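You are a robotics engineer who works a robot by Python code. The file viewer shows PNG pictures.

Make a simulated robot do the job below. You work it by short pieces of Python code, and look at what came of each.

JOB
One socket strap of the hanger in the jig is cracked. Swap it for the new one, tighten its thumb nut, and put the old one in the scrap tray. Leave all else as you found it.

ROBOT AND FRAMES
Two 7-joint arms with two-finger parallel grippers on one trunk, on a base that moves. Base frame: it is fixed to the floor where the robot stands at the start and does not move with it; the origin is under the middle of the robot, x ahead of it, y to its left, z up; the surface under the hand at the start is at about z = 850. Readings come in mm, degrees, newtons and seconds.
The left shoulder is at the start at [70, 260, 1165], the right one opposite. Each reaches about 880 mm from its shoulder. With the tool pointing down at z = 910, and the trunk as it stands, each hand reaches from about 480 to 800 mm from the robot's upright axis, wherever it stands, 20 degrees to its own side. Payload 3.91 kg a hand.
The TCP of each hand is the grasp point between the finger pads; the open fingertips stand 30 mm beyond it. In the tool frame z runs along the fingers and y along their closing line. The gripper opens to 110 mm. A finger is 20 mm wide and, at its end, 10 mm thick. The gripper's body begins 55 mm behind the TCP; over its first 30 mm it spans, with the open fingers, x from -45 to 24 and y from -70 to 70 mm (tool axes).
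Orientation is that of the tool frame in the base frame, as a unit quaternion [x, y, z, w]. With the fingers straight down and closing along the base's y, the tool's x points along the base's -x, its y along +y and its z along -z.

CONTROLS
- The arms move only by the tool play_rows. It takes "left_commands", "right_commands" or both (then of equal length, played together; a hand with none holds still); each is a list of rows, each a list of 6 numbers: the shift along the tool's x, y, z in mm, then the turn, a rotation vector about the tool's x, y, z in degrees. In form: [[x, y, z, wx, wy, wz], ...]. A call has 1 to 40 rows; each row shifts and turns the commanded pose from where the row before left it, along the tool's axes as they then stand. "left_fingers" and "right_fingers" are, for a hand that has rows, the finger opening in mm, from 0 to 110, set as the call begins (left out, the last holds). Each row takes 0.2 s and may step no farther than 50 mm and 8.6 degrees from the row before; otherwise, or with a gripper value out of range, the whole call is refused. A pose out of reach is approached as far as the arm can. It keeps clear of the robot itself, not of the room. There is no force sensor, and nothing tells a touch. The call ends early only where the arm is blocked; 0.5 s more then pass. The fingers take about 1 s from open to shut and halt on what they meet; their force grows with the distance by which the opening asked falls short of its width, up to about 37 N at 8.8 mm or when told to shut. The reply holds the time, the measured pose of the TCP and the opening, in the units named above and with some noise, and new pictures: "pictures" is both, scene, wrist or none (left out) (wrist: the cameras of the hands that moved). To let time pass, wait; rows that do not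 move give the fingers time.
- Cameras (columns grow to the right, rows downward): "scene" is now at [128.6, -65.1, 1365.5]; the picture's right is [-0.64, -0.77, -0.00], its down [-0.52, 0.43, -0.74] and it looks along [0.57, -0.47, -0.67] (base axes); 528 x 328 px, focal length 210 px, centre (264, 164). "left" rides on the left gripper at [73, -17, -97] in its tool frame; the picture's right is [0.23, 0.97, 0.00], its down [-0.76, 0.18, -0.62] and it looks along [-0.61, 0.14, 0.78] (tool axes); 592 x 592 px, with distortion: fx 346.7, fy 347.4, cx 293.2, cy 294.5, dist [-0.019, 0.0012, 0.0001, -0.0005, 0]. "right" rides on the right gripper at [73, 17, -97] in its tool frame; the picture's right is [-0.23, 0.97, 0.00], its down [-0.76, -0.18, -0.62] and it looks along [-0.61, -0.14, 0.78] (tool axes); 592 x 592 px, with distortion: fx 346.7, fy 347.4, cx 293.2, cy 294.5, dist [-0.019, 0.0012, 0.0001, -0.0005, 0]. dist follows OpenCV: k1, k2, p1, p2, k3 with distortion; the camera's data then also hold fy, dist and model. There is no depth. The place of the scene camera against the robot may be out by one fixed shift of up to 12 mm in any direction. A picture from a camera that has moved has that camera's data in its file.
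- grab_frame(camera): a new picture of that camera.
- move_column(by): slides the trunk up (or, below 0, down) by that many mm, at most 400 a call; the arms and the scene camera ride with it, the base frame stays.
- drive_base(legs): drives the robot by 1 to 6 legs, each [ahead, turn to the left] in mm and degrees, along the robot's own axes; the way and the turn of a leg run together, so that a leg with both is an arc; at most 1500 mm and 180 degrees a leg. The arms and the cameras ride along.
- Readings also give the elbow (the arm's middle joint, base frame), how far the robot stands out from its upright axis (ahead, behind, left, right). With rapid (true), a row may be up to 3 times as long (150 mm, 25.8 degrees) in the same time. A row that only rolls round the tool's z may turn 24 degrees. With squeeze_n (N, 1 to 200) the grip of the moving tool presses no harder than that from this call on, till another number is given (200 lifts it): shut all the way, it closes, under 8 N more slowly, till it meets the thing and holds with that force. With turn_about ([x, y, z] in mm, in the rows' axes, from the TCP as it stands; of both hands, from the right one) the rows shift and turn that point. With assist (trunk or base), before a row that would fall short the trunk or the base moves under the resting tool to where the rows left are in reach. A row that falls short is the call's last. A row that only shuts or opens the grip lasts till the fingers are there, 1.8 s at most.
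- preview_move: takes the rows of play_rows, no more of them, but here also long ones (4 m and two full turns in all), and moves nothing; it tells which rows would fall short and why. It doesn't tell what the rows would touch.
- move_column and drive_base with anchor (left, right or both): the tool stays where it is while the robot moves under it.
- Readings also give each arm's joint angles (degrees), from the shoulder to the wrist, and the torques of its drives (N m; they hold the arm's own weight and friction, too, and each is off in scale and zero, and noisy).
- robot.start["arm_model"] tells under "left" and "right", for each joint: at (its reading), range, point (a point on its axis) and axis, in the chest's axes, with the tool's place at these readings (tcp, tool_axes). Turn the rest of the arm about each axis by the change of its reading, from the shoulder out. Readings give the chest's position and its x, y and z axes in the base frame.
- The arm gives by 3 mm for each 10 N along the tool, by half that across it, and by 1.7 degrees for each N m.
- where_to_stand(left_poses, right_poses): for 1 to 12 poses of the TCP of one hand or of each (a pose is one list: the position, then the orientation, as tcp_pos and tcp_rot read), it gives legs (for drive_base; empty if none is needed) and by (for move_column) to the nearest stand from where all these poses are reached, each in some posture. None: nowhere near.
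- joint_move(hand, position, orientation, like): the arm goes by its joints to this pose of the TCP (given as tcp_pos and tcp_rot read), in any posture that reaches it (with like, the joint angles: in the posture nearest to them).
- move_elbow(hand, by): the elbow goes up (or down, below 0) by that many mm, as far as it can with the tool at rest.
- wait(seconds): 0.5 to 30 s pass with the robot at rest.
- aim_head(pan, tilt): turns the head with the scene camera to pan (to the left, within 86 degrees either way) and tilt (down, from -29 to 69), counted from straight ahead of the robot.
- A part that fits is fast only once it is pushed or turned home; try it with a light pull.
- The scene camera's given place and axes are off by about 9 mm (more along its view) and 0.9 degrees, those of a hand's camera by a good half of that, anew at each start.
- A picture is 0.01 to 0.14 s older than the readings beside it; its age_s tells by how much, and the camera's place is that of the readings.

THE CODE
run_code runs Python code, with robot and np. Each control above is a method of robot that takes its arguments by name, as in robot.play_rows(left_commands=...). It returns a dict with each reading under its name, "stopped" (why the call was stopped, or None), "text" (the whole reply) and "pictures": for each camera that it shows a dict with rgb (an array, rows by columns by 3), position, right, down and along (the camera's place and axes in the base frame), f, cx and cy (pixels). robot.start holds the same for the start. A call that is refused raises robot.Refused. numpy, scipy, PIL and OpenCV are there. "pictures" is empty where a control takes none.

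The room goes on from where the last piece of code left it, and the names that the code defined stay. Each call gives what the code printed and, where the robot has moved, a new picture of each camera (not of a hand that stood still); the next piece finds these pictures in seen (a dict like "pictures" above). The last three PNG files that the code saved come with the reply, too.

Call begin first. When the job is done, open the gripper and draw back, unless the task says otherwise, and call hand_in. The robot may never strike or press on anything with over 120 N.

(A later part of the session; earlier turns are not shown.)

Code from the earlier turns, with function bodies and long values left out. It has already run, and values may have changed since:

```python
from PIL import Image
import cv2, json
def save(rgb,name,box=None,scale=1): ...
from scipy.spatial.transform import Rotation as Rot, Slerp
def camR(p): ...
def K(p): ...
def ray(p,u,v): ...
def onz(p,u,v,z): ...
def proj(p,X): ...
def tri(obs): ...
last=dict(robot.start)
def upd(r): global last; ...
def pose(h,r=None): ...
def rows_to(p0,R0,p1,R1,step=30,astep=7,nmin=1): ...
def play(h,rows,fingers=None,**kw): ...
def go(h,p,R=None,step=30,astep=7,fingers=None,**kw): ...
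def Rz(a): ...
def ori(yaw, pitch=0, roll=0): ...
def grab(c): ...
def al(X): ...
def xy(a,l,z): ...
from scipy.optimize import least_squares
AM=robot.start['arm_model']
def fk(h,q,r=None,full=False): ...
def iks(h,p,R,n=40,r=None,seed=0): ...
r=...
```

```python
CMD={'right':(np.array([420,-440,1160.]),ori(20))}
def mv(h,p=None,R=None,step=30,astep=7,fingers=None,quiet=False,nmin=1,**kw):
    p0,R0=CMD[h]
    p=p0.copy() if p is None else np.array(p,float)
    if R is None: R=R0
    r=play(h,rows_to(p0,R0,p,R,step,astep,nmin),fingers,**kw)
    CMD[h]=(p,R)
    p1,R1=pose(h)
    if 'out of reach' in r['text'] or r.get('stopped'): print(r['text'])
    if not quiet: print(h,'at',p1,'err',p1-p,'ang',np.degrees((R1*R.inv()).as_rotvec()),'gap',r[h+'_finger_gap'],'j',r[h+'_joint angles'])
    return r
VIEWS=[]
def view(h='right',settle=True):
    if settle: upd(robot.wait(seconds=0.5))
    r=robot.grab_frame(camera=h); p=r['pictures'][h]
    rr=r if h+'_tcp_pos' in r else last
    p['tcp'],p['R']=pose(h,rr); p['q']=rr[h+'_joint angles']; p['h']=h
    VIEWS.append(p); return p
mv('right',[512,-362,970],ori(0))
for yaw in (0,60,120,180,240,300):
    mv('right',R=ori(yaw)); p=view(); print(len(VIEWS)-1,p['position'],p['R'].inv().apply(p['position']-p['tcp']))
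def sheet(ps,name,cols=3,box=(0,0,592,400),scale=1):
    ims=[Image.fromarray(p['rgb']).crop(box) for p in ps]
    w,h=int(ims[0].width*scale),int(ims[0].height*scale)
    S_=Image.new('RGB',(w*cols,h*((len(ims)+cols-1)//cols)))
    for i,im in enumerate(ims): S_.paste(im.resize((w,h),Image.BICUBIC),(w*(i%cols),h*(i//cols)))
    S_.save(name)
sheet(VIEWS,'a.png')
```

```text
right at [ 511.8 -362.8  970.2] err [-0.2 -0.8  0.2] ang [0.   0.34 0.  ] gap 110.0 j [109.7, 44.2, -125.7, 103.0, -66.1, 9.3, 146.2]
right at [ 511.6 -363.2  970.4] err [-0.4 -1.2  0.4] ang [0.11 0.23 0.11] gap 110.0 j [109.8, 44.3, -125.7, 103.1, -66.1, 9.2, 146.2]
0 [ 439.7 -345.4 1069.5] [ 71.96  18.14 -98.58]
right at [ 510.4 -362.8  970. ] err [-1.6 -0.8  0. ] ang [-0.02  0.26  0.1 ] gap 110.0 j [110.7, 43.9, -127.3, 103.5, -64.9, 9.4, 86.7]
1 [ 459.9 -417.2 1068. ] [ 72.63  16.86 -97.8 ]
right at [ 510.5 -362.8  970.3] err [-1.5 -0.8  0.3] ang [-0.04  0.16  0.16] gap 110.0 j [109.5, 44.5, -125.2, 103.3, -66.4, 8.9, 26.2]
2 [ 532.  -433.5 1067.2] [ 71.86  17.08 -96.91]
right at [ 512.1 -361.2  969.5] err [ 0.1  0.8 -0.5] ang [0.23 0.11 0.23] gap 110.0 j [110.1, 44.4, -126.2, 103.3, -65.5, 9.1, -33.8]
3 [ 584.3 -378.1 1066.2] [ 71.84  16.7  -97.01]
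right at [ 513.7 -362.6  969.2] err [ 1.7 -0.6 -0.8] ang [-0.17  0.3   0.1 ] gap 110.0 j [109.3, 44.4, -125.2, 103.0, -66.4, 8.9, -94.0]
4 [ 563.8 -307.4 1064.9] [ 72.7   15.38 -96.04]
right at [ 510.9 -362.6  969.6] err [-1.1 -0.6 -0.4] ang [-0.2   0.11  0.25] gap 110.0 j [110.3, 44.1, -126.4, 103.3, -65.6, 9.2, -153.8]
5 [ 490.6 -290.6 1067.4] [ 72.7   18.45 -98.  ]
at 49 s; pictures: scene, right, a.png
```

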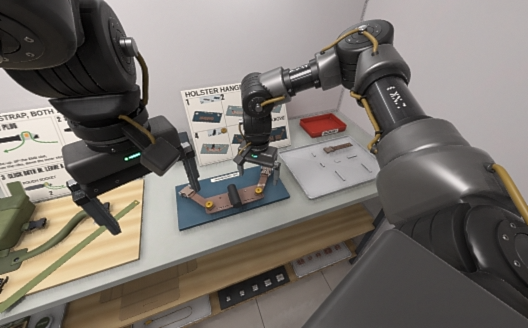

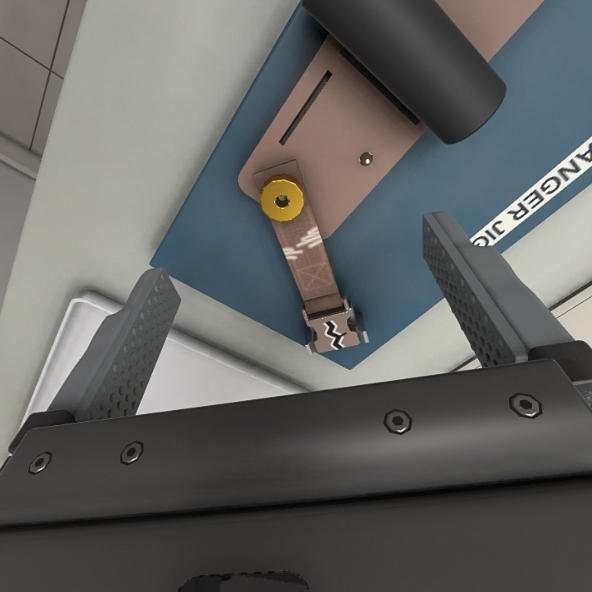

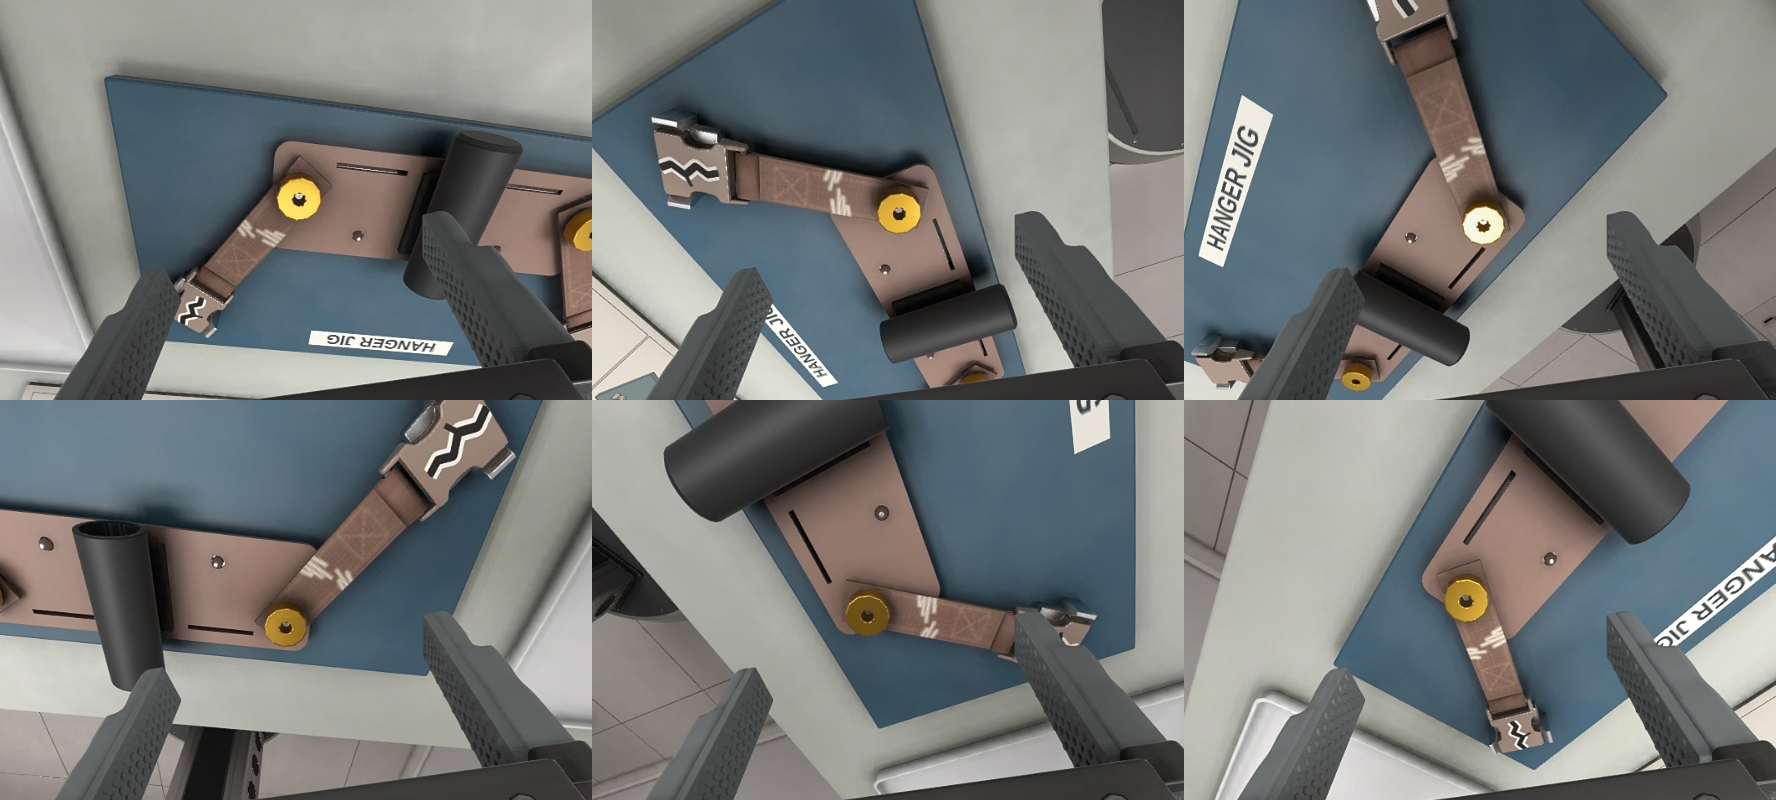

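```python
r=robot.grab_frame(camera='right'); print(r.keys()); print(r['text'])
mv('right',[545,-390,960],ori(240)); view()
mv('right',[560,-400,950],ori(150)); view()
mv('right',[550,-370,950],ori(60)); view()
mv('right',[560,-380,1010],ori(0,-15)); view()
mv('right',[545,-375,945],ori(-10)); view()
sheet(VIEWS[6:],'a.png')
```

```text
dict_keys(['stopped', 'text', 'taken', 'pictures'])
taken
right at [ 544.8 -390.5  960.5] err [-0.2 -0.5  0.5] ang [-0. -0.  0.] gap 110.0 j [105.2, 44.4, -121.5, 91.9, -69.0, 9.9, -103.6]
right at [ 559.9 -400.   949.1] err [-0.1  0.  -0.9] ang [-0.17 -0.19 -0.27] gap 110.0 j [98.4, 44.7, -113.2, 85.3, -73.2, 7.1, -19.4]
right at [ 550.2 -370.3  950.4] err [ 0.2 -0.3  0.4] ang [-0.04 -0.16  0.  ] gap 110.0 j [99.5, 43.4, -113.4, 90.6, -73.0, 6.7, 76.8]
right at [ 559.7 -378.5 1009.3] err [-0.3  1.5 -0.7] ang [ 0.21  0.17 -0.14] gap 110.0 j [109.3, 30.0, -131.7, 71.7, -78.1, 35.0, 124.6]
right at [ 544.4 -374.2  943.7] err [-0.6  0.8 -1.3] ang [ 0.11 -0.01  0.02] gap 110.0 j [103.8, 42.5, -123.4, 92.7, -65.6, 9.1, 149.3]
at 63 s; pictures: scene, right, a.png
```

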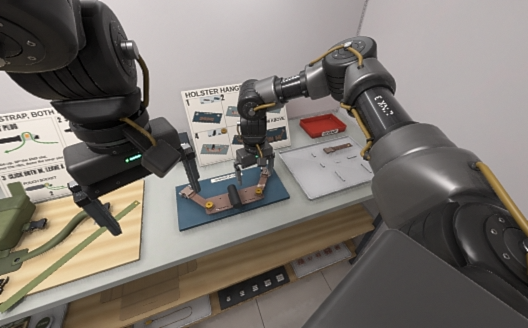

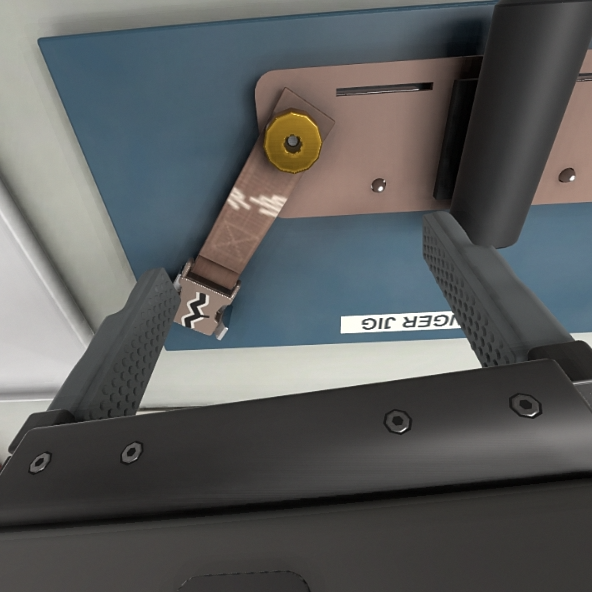

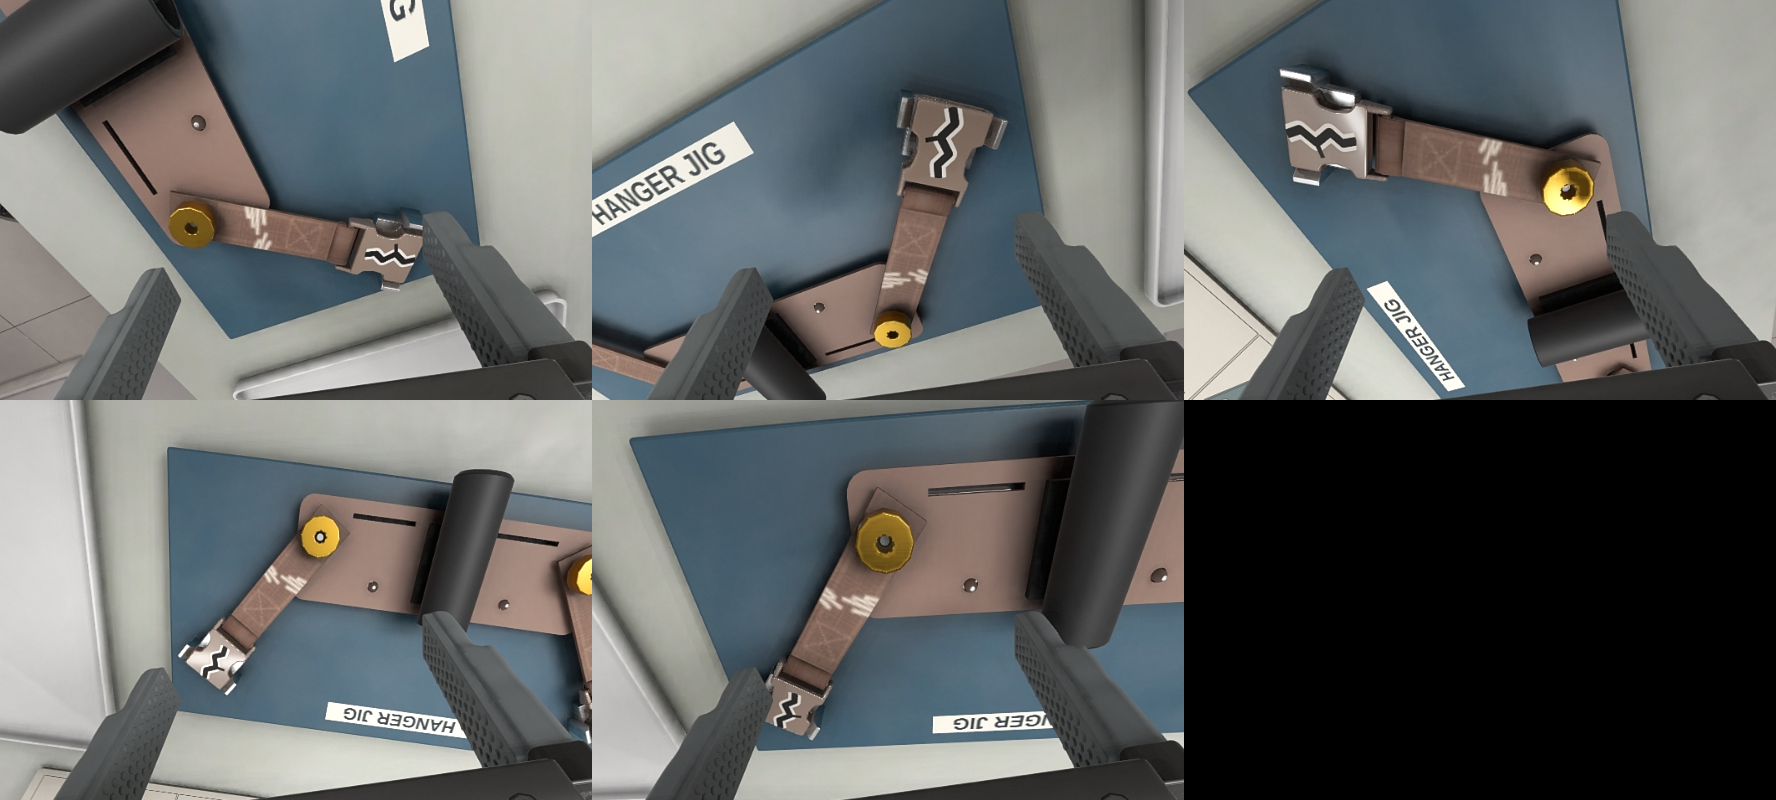

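```python
OBS={'nut':{0:(299,200),1:(307,213),2:(299,226),3:(286,228),4:(275,216),5:(282,201),6:(191,228),7:(300,334),8:(384,191),9:(320,137),10:(293,143)},
'riv':{0:(358,236),1:(293,269),2:(227,238),3:(218,162),4:(289,113),5:(366,159),6:(198,123),7:(227,308),8:(352,259),9:(373,187),10:(379,186)},
'jc':{0:(107,79),2:(482,96),3:(427,275),4:(287,327),5:(151,264),6:(231,338),7:(451,298),9:(168,49),10:(38,40)},
'lA':{0:(311,331),2:(89,114),4:(483,54),6:(394,62),7:(161,152),8:(201,281),9:(327,302),10:(341,316)},
'lB':{0:(309,345),2:(58,96),4:(518,43),6:(429,46),7:(142,122),8:(183,290),9:(326,319),10:(341,333)},
'jf':{5:(350,369),8:(5,93),10:(166,350)}}
for p in VIEWS:
    print(p['R'].inv().apply(p['position']-p['tcp']), np.degrees((p['R'].inv()*Rot.from_matrix(camR(p))).as_rotvec()))
Rc0=Rot.concatenate([p['R'].inv()*Rot.from_matrix(camR(p)) for p in VIEWS]).mean()
tc0=np.array([73,17,-97.])
def camof(p,x,mode):
    # x: correction (t in tool frame, rotvec deg in cam frame)
    if mode=='tcp': Rt,t=p['R'],p['tcp']
    elif mode=='cam':
        Rt=Rot.from_matrix(camR(p))*Rc0.inv(); t=p['position']-Rt.apply(tc0)
    else:
        t,Rt=fk('right',p['q'])
    Rc=(Rt*Rc0*Rot.from_rotvec(np.radians(x[3:6]))).as_matrix()
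    q=dict(p); q['position']=t+Rt.apply(tc0+x[:3]); q['right'],q['down'],q['along']=Rc.T; return q
def ba(OBS,mode):
    names=list(OBS); X0=[tri([(VIEWS[i],*uv) for i,uv in OBS[n].items()])[0] for n in names]
    def f(x):
        cs={}; res=[]
        for k,n in enumerate(names):
            for i,uv in OBS[n].items():
                if i not in cs: cs[i]=camof(VIEWS[i],x,mode)
                res+=list(proj(cs[i],x[6+3*k:9+3*k])[0]-uv)
        return np.r_[res,x[:3]/4,x[3:6]/0.5]
    s=least_squares(f,np.r_[np.zeros(6),np.ravel(X0)],loss='soft_l1')
    print(mode,'rms',np.sqrt(np.mean(s.fun[:-6]**2)),'x',s.x[:6])
    for k,n in enumerate(names): print('  ',n,s.x[6+3*k:9+3*k])
    return s
for m in ('tcp','cam','fk'): s=ba(OBS,m)
```

```text
[ 71.96  18.14 -98.58] [-27.37 -34.67  98.76]
[ 72.63  16.86 -97.8 ] [-27.4  -34.45  98.75]
[ 71.86  17.08 -96.91] [-27.54 -34.68  98.82]
[ 71.84  16.7  -97.01] [-27.34 -34.59  98.96]
[ 72.7   15.38 -96.04] [-27.29 -34.66  98.75]
[ 72.7   18.45 -98.  ] [-27.32 -34.63  98.77]
[ 72.75  17.17 -96.79] [-27.44 -34.62  98.73]
[ 72.07  18.01 -97.77] [-27.37 -34.43  98.76]
[ 74.07  17.66 -96.25] [-27.36 -34.45  98.87]
[ 72.56  17.22 -97.22] [-27.26 -34.53  98.77]
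[ 72.94  17.12 -98.26] [-27.4  -34.63  98.66]
tcp rms 1.8323237407500035 x [ 7.84  3.35  3.18 -0.22  0.07 -0.85]
   nut [ 504.47 -356.84  890.55]
   riv [ 542.13 -327.35  874.69]
   jc [ 432.64 -442.21  861.26]
   lA [ 626.74 -372.19  863.75]
   lB [ 640.53 -377.2   865.42]
   jf [ 609.42 -501.59  864.16]
cam rms 1.7425767478189325 x [ 6.95  3.72 -2.06  0.38 -0.41  0.01]
   nut [ 504.47 -356.27  894.48]
   riv [ 542.71 -327.16  878.18]
   jc [ 430.68 -440.72  864.94]
   lA [ 626.84 -373.61  866.2 ]
   lB [ 641.12 -378.86  867.53]
   jf [ 608.87 -506.42  863.04]
fk rms 1.8965820784784848 x [ 8.42  2.3  -2.88  0.16  0.14 -0.03]
   nut [ 504.48 -356.    893.79]
   riv [ 542.98 -326.52  877.08]
   jc [ 430.44 -441.55  863.82]
   lA [ 628.2  -372.9   865.25]
   lB [ 642.63 -377.95  866.63]
   jf [ 609.37 -503.77  866.52]
at 63 s; pictures: none, as the robot has not moved
```

```python
XC=ba(OBS,'cam').x[:6]
def ortho(c,ctr,size,res=0.25,yaw=0,gray=False):
    # top view: picture up = +x (turned by yaw), picture left = +y
    if np.isscalar(size): size=(size,size)
    w,h=int(size[0]/res),int(size[1]/res)
    jj,ii=np.meshgrid(np.arange(w),np.arange(h))
    P=np.stack([-(ii-(h-1)/2)*res,-(jj-(w-1)/2)*res,0*ii],-1).reshape(-1,3)
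    P=Rz(yaw).apply(P)+ctr
    cc=(P-c['position'])@camR(c); x=cc[:,0]/cc[:,2]; y=cc[:,1]/cc[:,2]; r2=x*x+y*y
    k1,k2,p1,p2,k3=c.get('dist',np.zeros(5)); g=1+k1*r2+k2*r2*r2
    xd=x*g+2*p1*x*y+p2*(r2+2*x*x); yd=y*g+p1*(r2+2*y*y)+2*p2*x*y
    u=(c['f']*xd+c['cx']).reshape(h,w).astype(np.float32); v=(c.get('fy',c['f'])*yd+c['cy']).reshape(h,w).astype(np.float32)
    im=cv2.remap(np.ascontiguousarray(c['rgb']),u,v,cv2.INTER_CUBIC)
    return cv2.cvtColor(im,cv2.COLOR_RGB2GRAY).astype(np.float32) if gray else im
def grid(im,ctr,res,stepmm=10):
    im=im.copy(); h,w=im.shape[:2]
    for x in np.arange(np.ceil((ctr[0]-h*res/2)/stepmm)*stepmm,ctr[0]+h*res/2,stepmm):
        i=int(round((h-1)/2-(x-ctr[0])/res)); cv2.line(im,(0,i),(8,i),(0,255,0),1); cv2.putText(im,'%d'%x,(9,i+4),0,.35,(0,255,0),1)
    for y in np.arange(np.ceil((ctr[1]-w*res/2)/stepmm)*stepmm,ctr[1]+w*res/2,stepmm):
        j=int(round((w-1)/2-(y-ctr[1])/res)); cv2.line(im,(j,0),(j,8),(0,255,0),1); cv2.putText(im,'%d'%y,(j-14,19),0,.3,(0,255,0),1)
    return im
ctr=np.array([555,-385,882.])
ims=[grid(ortho(camof(VIEWS[i],XC,'cam'),ctr,(200,200),0.25),ctr,0.25) for i in (7,8)]
Image.fromarray(np.hstack(ims)).save('a.png')
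```

```text
cam rms 1.7425767478189325 x [ 6.95  3.72 -2.06  0.38 -0.41  0.01]
   nut [ 504.47 -356.27  894.48]
   riv [ 542.71 -327.16  878.18]
   jc [ 430.68 -440.72  864.94]
   lA [ 626.84 -373.61  866.2 ]
   lB [ 641.12 -378.86  867.53]
   jf [ 608.87 -506.42  863.04]
at 63 s; pictures: a.png
```

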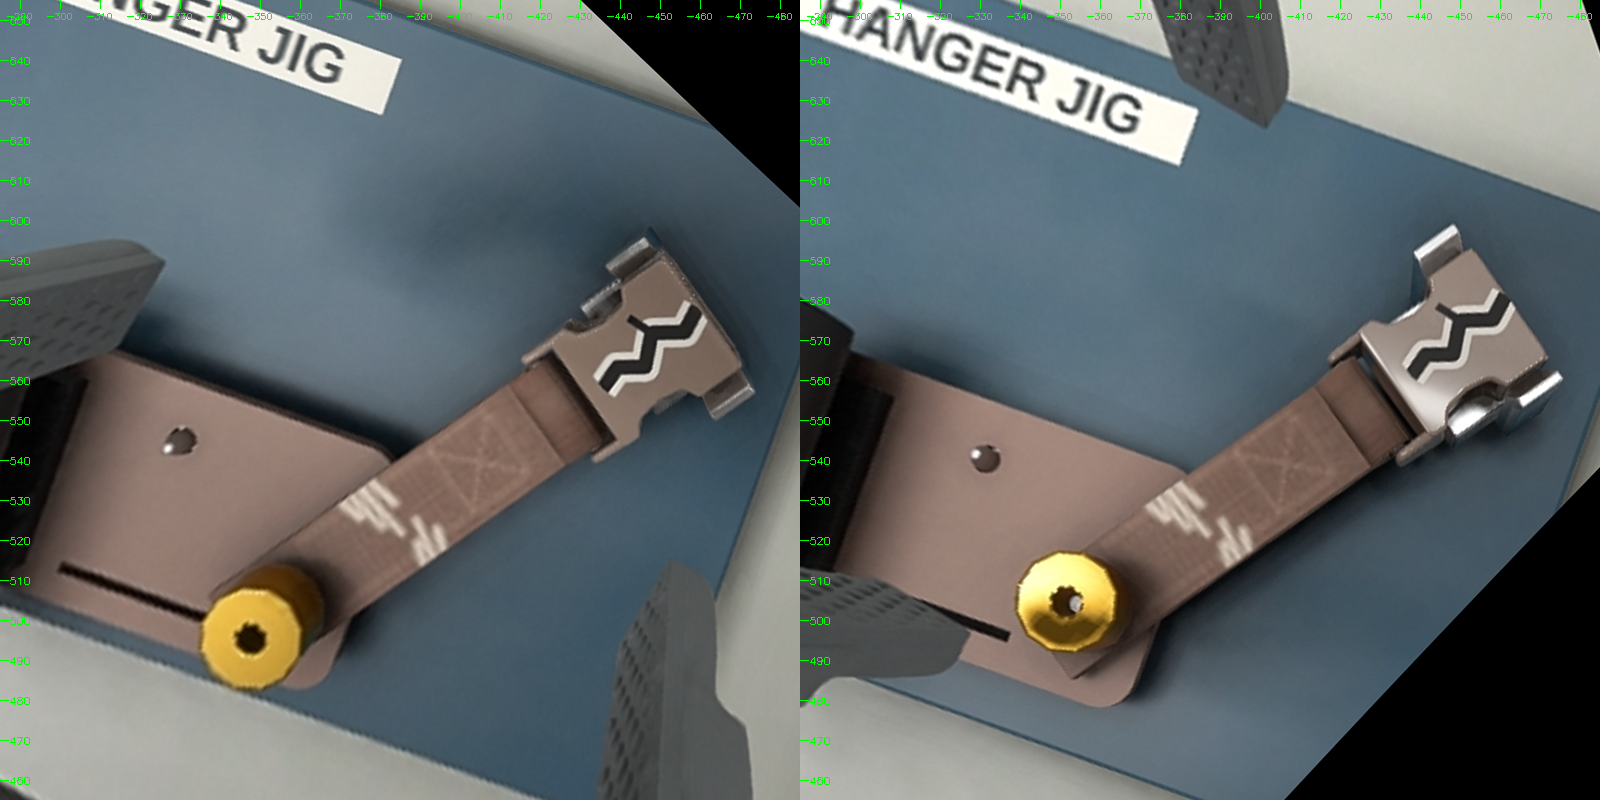

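```python
# gripper mask in right picture
GM=np.zeros((592,592),np.uint8)
cv2.fillPoly(GM,[np.array([(0,420),(45,405),(95,320),(135,272),(165,262),(186,298),(145,405),(470,360),(418,260),(418,208),(450,206),(500,240),(555,335),(592,335),(592,592),(0,592)])],1)
def visible(c,X,half):
    P=np.array([[dx,dy,0] for dx in (-half,0,half) for dy in (-half,0,half)])+X
    uv=proj(c,P)
    if uv.min()<3 or uv.max()>588: return False
    return not GM[uv[:,1].astype(int),uv[:,0].astype(int)].any()
def match(ref,im):
    m=cv2.matchTemplate(im,ref,cv2.TM_CCOEFF_NORMED); _,mx,_,(j,i)=cv2.minMaxLoc(m)
    if 0<i<m.shape[0]-1 and 0<j<m.shape[1]-1:
        di=0.5*(m[i-1,j]-m[i+1,j])/(m[i-1,j]-2*mx+m[i+1,j]); dj=0.5*(m[i,j-1]-m[i,j+1])/(m[i,j-1]-2*mx+m[i,j+1])
    else: return None,0
    return (i+di-(m.shape[0]-1)/2, j+dj-(m.shape[1]-1)/2),mx
FE={'fray1':([528,-378,882.],7,8),'fray2':([519.5,-391.5,882.],5,8),'crack':([568,-447,888.],11,7),'JIG':([639,-356,866.],9,7),'labend':([633.5,-376,866.],10,7),'GER':([649,-328,866.],9,8),'HAN':([658,-302,866.],9,8),
'slotL':([513,-302,876.],5,9),'slotR':([499.5,-338,876.],4,9),'jc':([430.7,-440.7,865.],8,9),'jf':([609,-506,865.],8,9)}
def observe(cams,FE,th=0.8):
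    O={}
    for n,(X,half,ri) in FE.items():
        X=np.array(X,float); ref=ortho(cams[ri],X,2*half,0.2,gray=True); O[n]={}
        for i,c in cams.items():
            if not visible(c,X,half): continue
            d,mx=match(ref,ortho(c,X,2*half+10,0.2,gray=True))
            if d is None or mx<th: continue
            O[n][i]=tuple(proj(c,X+[-d[0]*.2,-d[1]*.2,0])[0])
    return O
def ba_free(O,cams,sp=1.0,sa=0.2,sig=0.3):
    names=[n for n in O if len(O[n])>=2]; ids=sorted(cams)
    X0=[tri([(cams[i],*uv) for i,uv in O[n].items()])[0] for n in names]
    def cs(x):
        out={}
        for k,i in enumerate(ids):
            c=dict(cams[i]); d=x[6*k:6*k+6]; c['position']=cams[i]['position']+d[:3]
            c['right'],c['down'],c['along']=(Rot.from_rotvec(np.radians(d[3:])).as_matrix()@camR(cams[i])).T; out[i]=c
        return out
    m=6*len(ids)
    def f(x):
        C=cs(x); XX=x[m:].reshape(-1,3); res=[]
        for i in ids:
            ks=[k for k,n in enumerate(names) if i in O[n]]
            if ks: res+=list(((proj(C[i],XX[ks])-[O[names[k]][i] for k in ks])/sig).ravel())
        return np.r_[res,(x[:m].reshape(-1,6)/[sp,sp,sp,sa,sa,sa]).ravel()]
    s=least_squares(f,np.r_[np.zeros(m),np.ravel(X0)],loss='soft_l1')
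    print('px rms',sig*np.sqrt(np.mean(s.fun[:-m]**2)))
    return cs(s.x),dict(zip(names,s.x[m:].reshape(-1,3))),s.x[:m].reshape(-1,6)
cams0={i:camof(p,XC,'cam') for i,p in enumerate(VIEWS)}
cams=cams0
for it in range(3):
    O=observe(cams,FE)
    cams,PT,dd=ba_free(O,cams0,2,0.5)
    FE={n:(PT.get(n,FE[n][0]),)+FE[n][1:] for n in FE}
for n in PT: print(n,PT[n],list(O[n]))
print(dd)
```

```text
px rms 0.8053173274384752
px rms 1.2289848775977466
px rms 1.3707292851765775
fray1 [ 528.67 -377.13  884.28] [0, 1, 2, 3, 4, 5, 6, 7, 8, 9, 10]
fray2 [ 520.28 -390.57  884.37] [0, 1, 2, 3, 4, 5, 6, 7, 8, 9, 10]
crack [ 567.36 -446.43  889.09] [1, 3, 5, 6, 7, 8, 9]
JIG [ 637.78 -356.81  867.68] [0, 2, 7, 8, 9, 10]
labend [ 632.18 -376.64  867.81] [0, 2, 4, 6, 7, 9, 10]
GER [ 649.58 -326.66  867.43] [0, 1, 2, 5, 7, 8, 9, 10]
HAN [ 658.83 -300.52  867.4 ] [0, 1, 2, 7, 8, 9]
slotL [ 513.49 -302.37  878.35] [0, 1, 2, 3, 4, 5, 6, 7, 9, 10]
slotR [ 495.75 -342.    876.78] [1, 4, 5, 9, 10]
jc [ 431.48 -441.09  866.45] [0, 2, 4, 6, 9, 10]
[[-0.87  0.03 -1.83 -0.16 -0.33  0.27]
 [ 0.02  1.19 -1.    0.04 -0.25  0.1 ]
 [ 1.46 -0.9   0.03  0.37  0.34  0.01]
 [-0.52 -0.57  0.72 -0.24  0.08  0.16]
 [-0.46 -0.41  0.81 -0.35  0.13  0.  ]
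 [ 3.4   0.91  2.52 -0.08  0.84 -0.39]
 [-0.13  0.21 -0.13 -0.18  0.09  0.04]
 [-0.79  0.04 -0.53  0.1   0.14 -0.16]
 [ 0.8   0.7   0.46  0.2  -0.1   0.08]
 [-0.39 -1.91  0.47  0.22 -0.11  0.05]
 [-0.71  0.36 -1.22 -0.24 -0.24 -0.02]]
at 63 s; pictures: none, as the robot has not moved
```

```python
FE.pop('slotR')
for it in range(3):
    O=observe(cams,FE,0.85)
    cams,PT,dd=ba_free(O,cams0,1.5,0.3)
    FE={n:(PT.get(n,FE[n][0]),)+FE[n][1:] for n in FE}
for n in PT: print(n,PT[n],{i:round(float(np.linalg.norm(proj(cams[i],PT[n])[0]-uv)),1) for i,uv in O[n].items()})
print(dd)
ctr=np.array([504.5,-356.3,895.])
ims=[grid(ortho(cams[i],ctr,40,0.1),ctr,0.1,5) for i in range(11)]
for im in ims: cv2.circle(im,(200,200),120,(255,0,0),1); cv2.drawMarker(im,(200,200),(255,0,0))
ims.append(ims[0]*0)
Image.fromarray(np.vstack([np.hstack(ims[k*4:k*4+4]) for k in range(3)])).save('a.png')
```

```text
px rms 0.465777113425505
px rms 0.5117425301190316
px rms 0.5500545541237505
fray1 [ 528.7  -377.07  883.8 ] {0: 0.3, 1: 0.1, 2: 0.0, 3: 0.1, 4: 0.0, 5: 1.0, 6: 0.1, 7: 0.2, 8: 0.0, 9: 0.1, 10: 0.1}
fray2 [ 520.35 -390.54  883.86] {0: 0.2, 1: 0.1, 2: 0.0, 3: 0.1, 4: 0.0, 5: 0.3, 6: 0.1, 7: 0.2, 8: 0.1, 9: 0.1, 10: 0.1}
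crack [ 567.56 -446.4   888.56] {1: 0.1, 3: 0.1, 5: 0.6, 6: 0.1, 7: 0.1, 8: 0.1}
JIG [ 638.05 -356.67  867.06] {0: 0.1, 2: 0.0, 7: 0.0, 8: 0.0, 9: 0.0, 10: 0.1}
labend [ 632.29 -376.5   867.17] {0: 0.1, 2: 0.1, 4: 0.0, 6: 0.1, 7: 0.1, 9: 0.1, 10: 0.1}
GER [ 649.79 -326.53  866.88] {0: 0.1, 1: 0.0, 2: 0.0, 5: 0.4, 7: 0.1, 8: 0.0, 9: 0.1, 10: 0.1}
HAN [ 659.13 -300.35  866.78] {0: 0.2, 1: 0.1, 2: 0.1, 7: 0.1, 8: 0.0, 9: 0.1}
slotL [ 513.59 -302.03  878.1 ] {0: 0.1, 1: 0.2, 2: 0.5, 3: 0.1, 4: 0.0, 5: 5.9, 6: 0.2, 7: 0.3, 9: 0.0, 10: 2.3}
jc [ 431.51 -441.15  865.64] {0: 0.2, 2: 0.1, 4: 0.0, 6: 0.1, 9: 0.1, 10: 0.2}
[[-0.55 -0.04 -1.6  -0.06 -0.2   0.22]
 [-0.01  1.24 -0.65  0.01 -0.16  0.07]
 [ 0.89 -0.24 -0.06  0.15  0.17  0.  ]
 [-0.35 -1.04  0.81 -0.08  0.07  0.12]
 [-0.45 -0.77  0.97 -0.17  0.11  0.02]
 [ 5.59  2.35  3.31 -0.15  1.28 -0.81]
 [-0.28  0.12 -0.11 -0.11  0.    0.07]
 [-0.23 -0.14 -0.68  0.1   0.24 -0.15]
 [ 0.83  0.71  0.47  0.17 -0.05  0.06]
 [-0.62 -1.07  0.16  0.04 -0.18  0.04]
 [-0.61 -0.15 -1.37 -0.06 -0.19 -0.01]]
at 63 s; pictures: a.png
```

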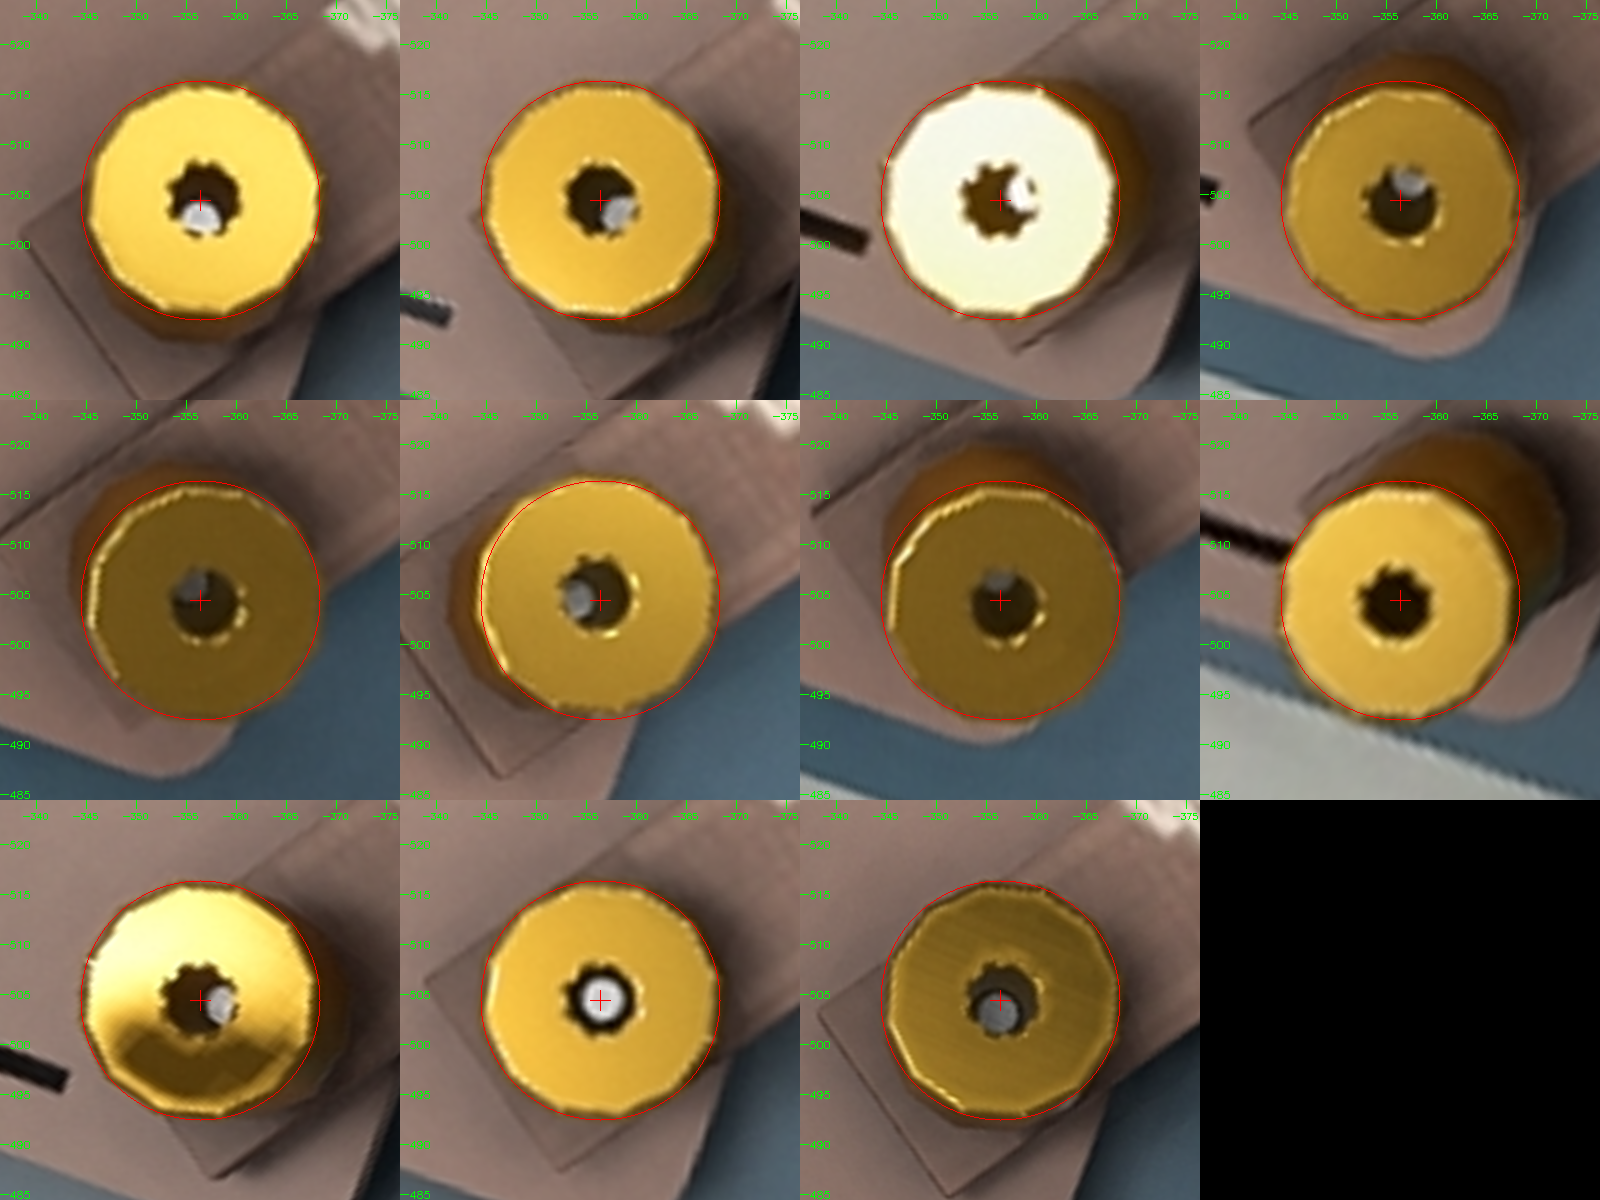

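```python
O['slotL'].pop(5,None);O['slotL'].pop(10,None)
cams,PT,dd=ba_free(O,cams0,1.5,0.3,0.15)
O=observe(cams,FE,0.85);O['slotL'].pop(5,None);O['slotL'].pop(10,None)
cams,PT,dd=ba_free(O,cams0,1.5,0.3,0.15);print(dd)
cmdp=[[512,-362,970]]*6+[[545,-390,960],[560,-400,950],[550,-370,950],[560,-380,1010],[545,-375,945]]
cmdR=[ori(y) for y in (0,60,120,180,240,300,240,150,60)]+[ori(0,-15),ori(-10)]
for i,p in enumerate(VIEWS): p['cmd']=(np.array(cmdp[i],float),cmdR[i])
def toolpose(p,mode):
    if mode=='tcp': return p['tcp'],p['R']
    if mode=='cmd': return p['cmd']
    if mode=='cam':
        Rt=Rot.from_matrix(camR(p))*Rc0.inv(); return p['position']-Rt.apply(tc0),Rt
    if mode=='fk': return fk('right',p['q'])
    if mode=='avg':
        L=[toolpose(p,m) for m in ('tcp','cam')]
        return np.mean([l[0] for l in L],0),Rot.concatenate([l[1] for l in L]).mean()
def camof(p,x,mode='avg'):
    t,Rt=toolpose(p,mode)
    Rc=(Rt*Rc0*Rot.from_rotvec(np.radians(x[3:6]))).as_matrix()
    q=dict(p); q['position']=t+Rt.apply(tc0+x[:3]); q['right'],q['down'],q['along']=Rc.T; return q
O2={n:o for n,o in O.items() if len(o)>2}
O2['nut']={i:tuple(proj(cams[i],[504.4,-356.4,895.5])[0]) for i in cams}
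SOL={}
for m in ('tcp','cam','cmd','avg'): SOL[m]=ba(O2,m)
```

```text
px rms 0.06816091324638689
px rms 0.11124532591183547
[[-0.73  0.73 -1.26 -0.2  -0.25  0.15]
 [-0.17  1.6  -0.66 -0.02 -0.25  0.07]
 [ 1.57 -0.7   0.23  0.34  0.37  0.01]
 [-0.35 -0.84  0.99 -0.1   0.07  0.11]
 [-0.39 -0.53  0.99 -0.26  0.14  0.01]
 [ 0.21  0.32 -0.43 -0.27 -0.06 -0.01]
 [ 0.21  0.27 -0.07 -0.15  0.15 -0.01]
 [-0.61 -0.01 -0.69  0.17  0.18 -0.18]
 [ 0.88  0.88  0.64  0.19 -0.07  0.06]
 [ 0.02 -1.67  0.77  0.22 -0.03 -0.01]
 [-0.15 -0.1  -0.5   0.04 -0.06 -0.11]]
tcp rms 1.1784056375773044 x [ 7.53  3.61  1.49 -0.14  0.07 -0.91]
   fray1 [ 529.18 -377.24  880.7 ]
   fray2 [ 521.1  -390.84  880.64]
   crack [ 569.44 -445.86  885.42]
   JIG [ 638.16 -355.03  864.85]
   labend [ 632.78 -374.9   864.72]
   GER [ 648.79 -324.82  864.76]
   HAN [ 657.66 -298.62  865.15]
   slotL [ 512.79 -302.41  875.16]
   jc [ 433.46 -443.09  862.02]
   nut [ 504.47 -356.89  891.91]
cam rms 1.1078516611129323 x [ 6.77  4.65 -1.67  0.25 -0.62  0.03]
   fray1 [ 528.74 -377.23  883.24]
   fray2 [ 520.33 -390.73  883.2 ]
   crack [ 567.34 -447.19  887.2 ]
   JIG [ 638.47 -357.02  866.84]
   labend [ 632.69 -376.68  866.74]
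   GER [ 649.75 -327.02  866.76]
   HAN [ 659.01 -301.05  866.83]
   slotL [ 514.   -301.54  877.19]
   jc [ 431.64 -440.95  865.58]
   nut [ 504.52 -356.35  894.52]
cmd rms 0.7855144650545505 x [ 6.54  3.39  4.05  0.01 -0.14  0.01]
   fray1 [ 529.42 -377.22  879.93]
   fray2 [ 521.19 -390.54  879.97]
   crack [ 568.07 -445.63  884.35]
   JIG [ 637.93 -357.04  863.92]
   labend [ 632.33 -376.63  864.17]
   GER [ 649.1  -327.1   863.79]
   HAN [ 658.24 -301.12  863.55]
   slotL [ 514.43 -302.36  873.66]
   jc [ 433.93 -440.72  861.62]
   nut [ 505.27 -356.62  890.96]
avg rms 0.9568831304066272 x [ 6.94  4.02  0.31  0.07 -0.28 -0.42]
   fray1 [ 528.93 -377.35  881.95]
   fray2 [ 520.7  -390.86  881.91]
   crack [ 568.25 -446.45  886.32]
   JIG [ 638.15 -356.11  865.73]
   labend [ 632.57 -375.86  865.86]
   GER [ 649.03 -326.1   865.68]
   HAN [ 658.2  -299.96  865.78]
   slotL [ 513.51 -302.23  876.31]
   jc [ 432.74 -441.83  863.79]
   nut [ 504.52 -356.77  893.15]
at 63 s; pictures: none, as the robot has not moved
```

```python
def view(h='right',settle=True):
    if settle: upd(robot.wait(seconds=0.5))
    p=robot.grab_frame(camera=h)['pictures'][h]
    p['tcp'],p['R']=pose(h); p['q']=last[h+'_joint angles']; p['h']=h; p['cmd']=CMD[h]; p['gap']=last[h+'_finger_gap']
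    VIEWS.append(p); return p
def grip(h,w,n=1,**kw):
    r=play(h,[[0]*6]*n,w,**kw); print('gap',r[h+'_finger_gap'],r[h+'_tcp_pos']); return r
mv('right',[560,-400,960],ori(-10))
FV=[]
for w in (110,70,30,0):
    grip('right',w); FV.append(view())
grip('right',110)
n0=len(VIEWS)
for pp,RR in [([545,-380,970],ori(0,-30)),([520,-370,960],ori(0,20)),([540,-390,965],ori(60,-28)),([530,-370,965],ori(60,18)),([530,-385,970],ori(30,0,22)),([540,-375,970],ori(30,0,-22))]:
    pr=robot.preview_move(right_commands=rows_to(*CMD['right'],np.array(pp,float),RR))['text']
    if 'every row' not in pr: print(pp,pr); continue
    mv('right',pp,RR); view()
sheet(FV,'a.png',2,(100,150,500,450),2)
sheet(VIEWS[n0:],'b.png')
print(n0,len(VIEWS))
```

```text
right at [ 560.6 -400.2  959.5] err [ 0.6 -0.2 -0.5] ang [0.24 0.09 0.02] gap 110.0 j [105.4, 42.8, -124.0, 87.0, -67.1, 12.6, 143.3]
gap 110.0 [560.5, -400.2, 959.5]
gap 70.1 [560.7, -400.3, 959.2]
gap 29.9 [560.0, -399.0, 958.5]
gap 0.0 [559.6, -398.8, 958.8]
gap 109.8 [559.0, -399.0, 959.7]
right at [ 541.7 -379.3  968.8] err [-3.3  0.7 -1.2] ang [ 0.03 -0.68  0.11] gap 109.8 j [101.6, 17.9, -147.7, 55.7, -81.3, 54.4, 111.4]
right at [ 520.1 -370.2  959.9] err [ 0.1 -0.2 -0.1] ang [ 0.07 -0.15  0.25] gap 109.8 j [106.7, 54.1, -123.0, 115.7, -57.6, -16.5, 147.3]
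right at [ 539.2 -388.9  964.2] err [-0.8  1.1 -0.8] ang [ 0.   -0.18  0.14] gap 109.8 j [106.3, 21.5, -138.5, 80.8, -79.6, 18.7, 79.9]
right at [ 530.7 -370.8  965.1] err [ 0.7 -0.8  0.1] ang [-0.13  0.37  0.18] gap 109.8 j [106.3, 56.2, -121.3, 102.5, -53.5, 9.8, 76.7]
right at [ 529.4 -386.   970.5] err [-0.6 -1.   0.5] ang [0.17 0.19 0.27] gap 109.8 j [103.1, 46.5, -121.0, 80.4, -68.8, 34.5, 94.0]
right at [ 539.  -374.4  968.5] err [-1.   0.6 -1.5] ang [-0.04 -0.18  0.14] gap 109.8 j [107.4, 36.6, -125.8, 105.8, -75.2, -11.1, 126.9]
15 21
at 86 s; pictures: scene, right, a.png, b.png
```

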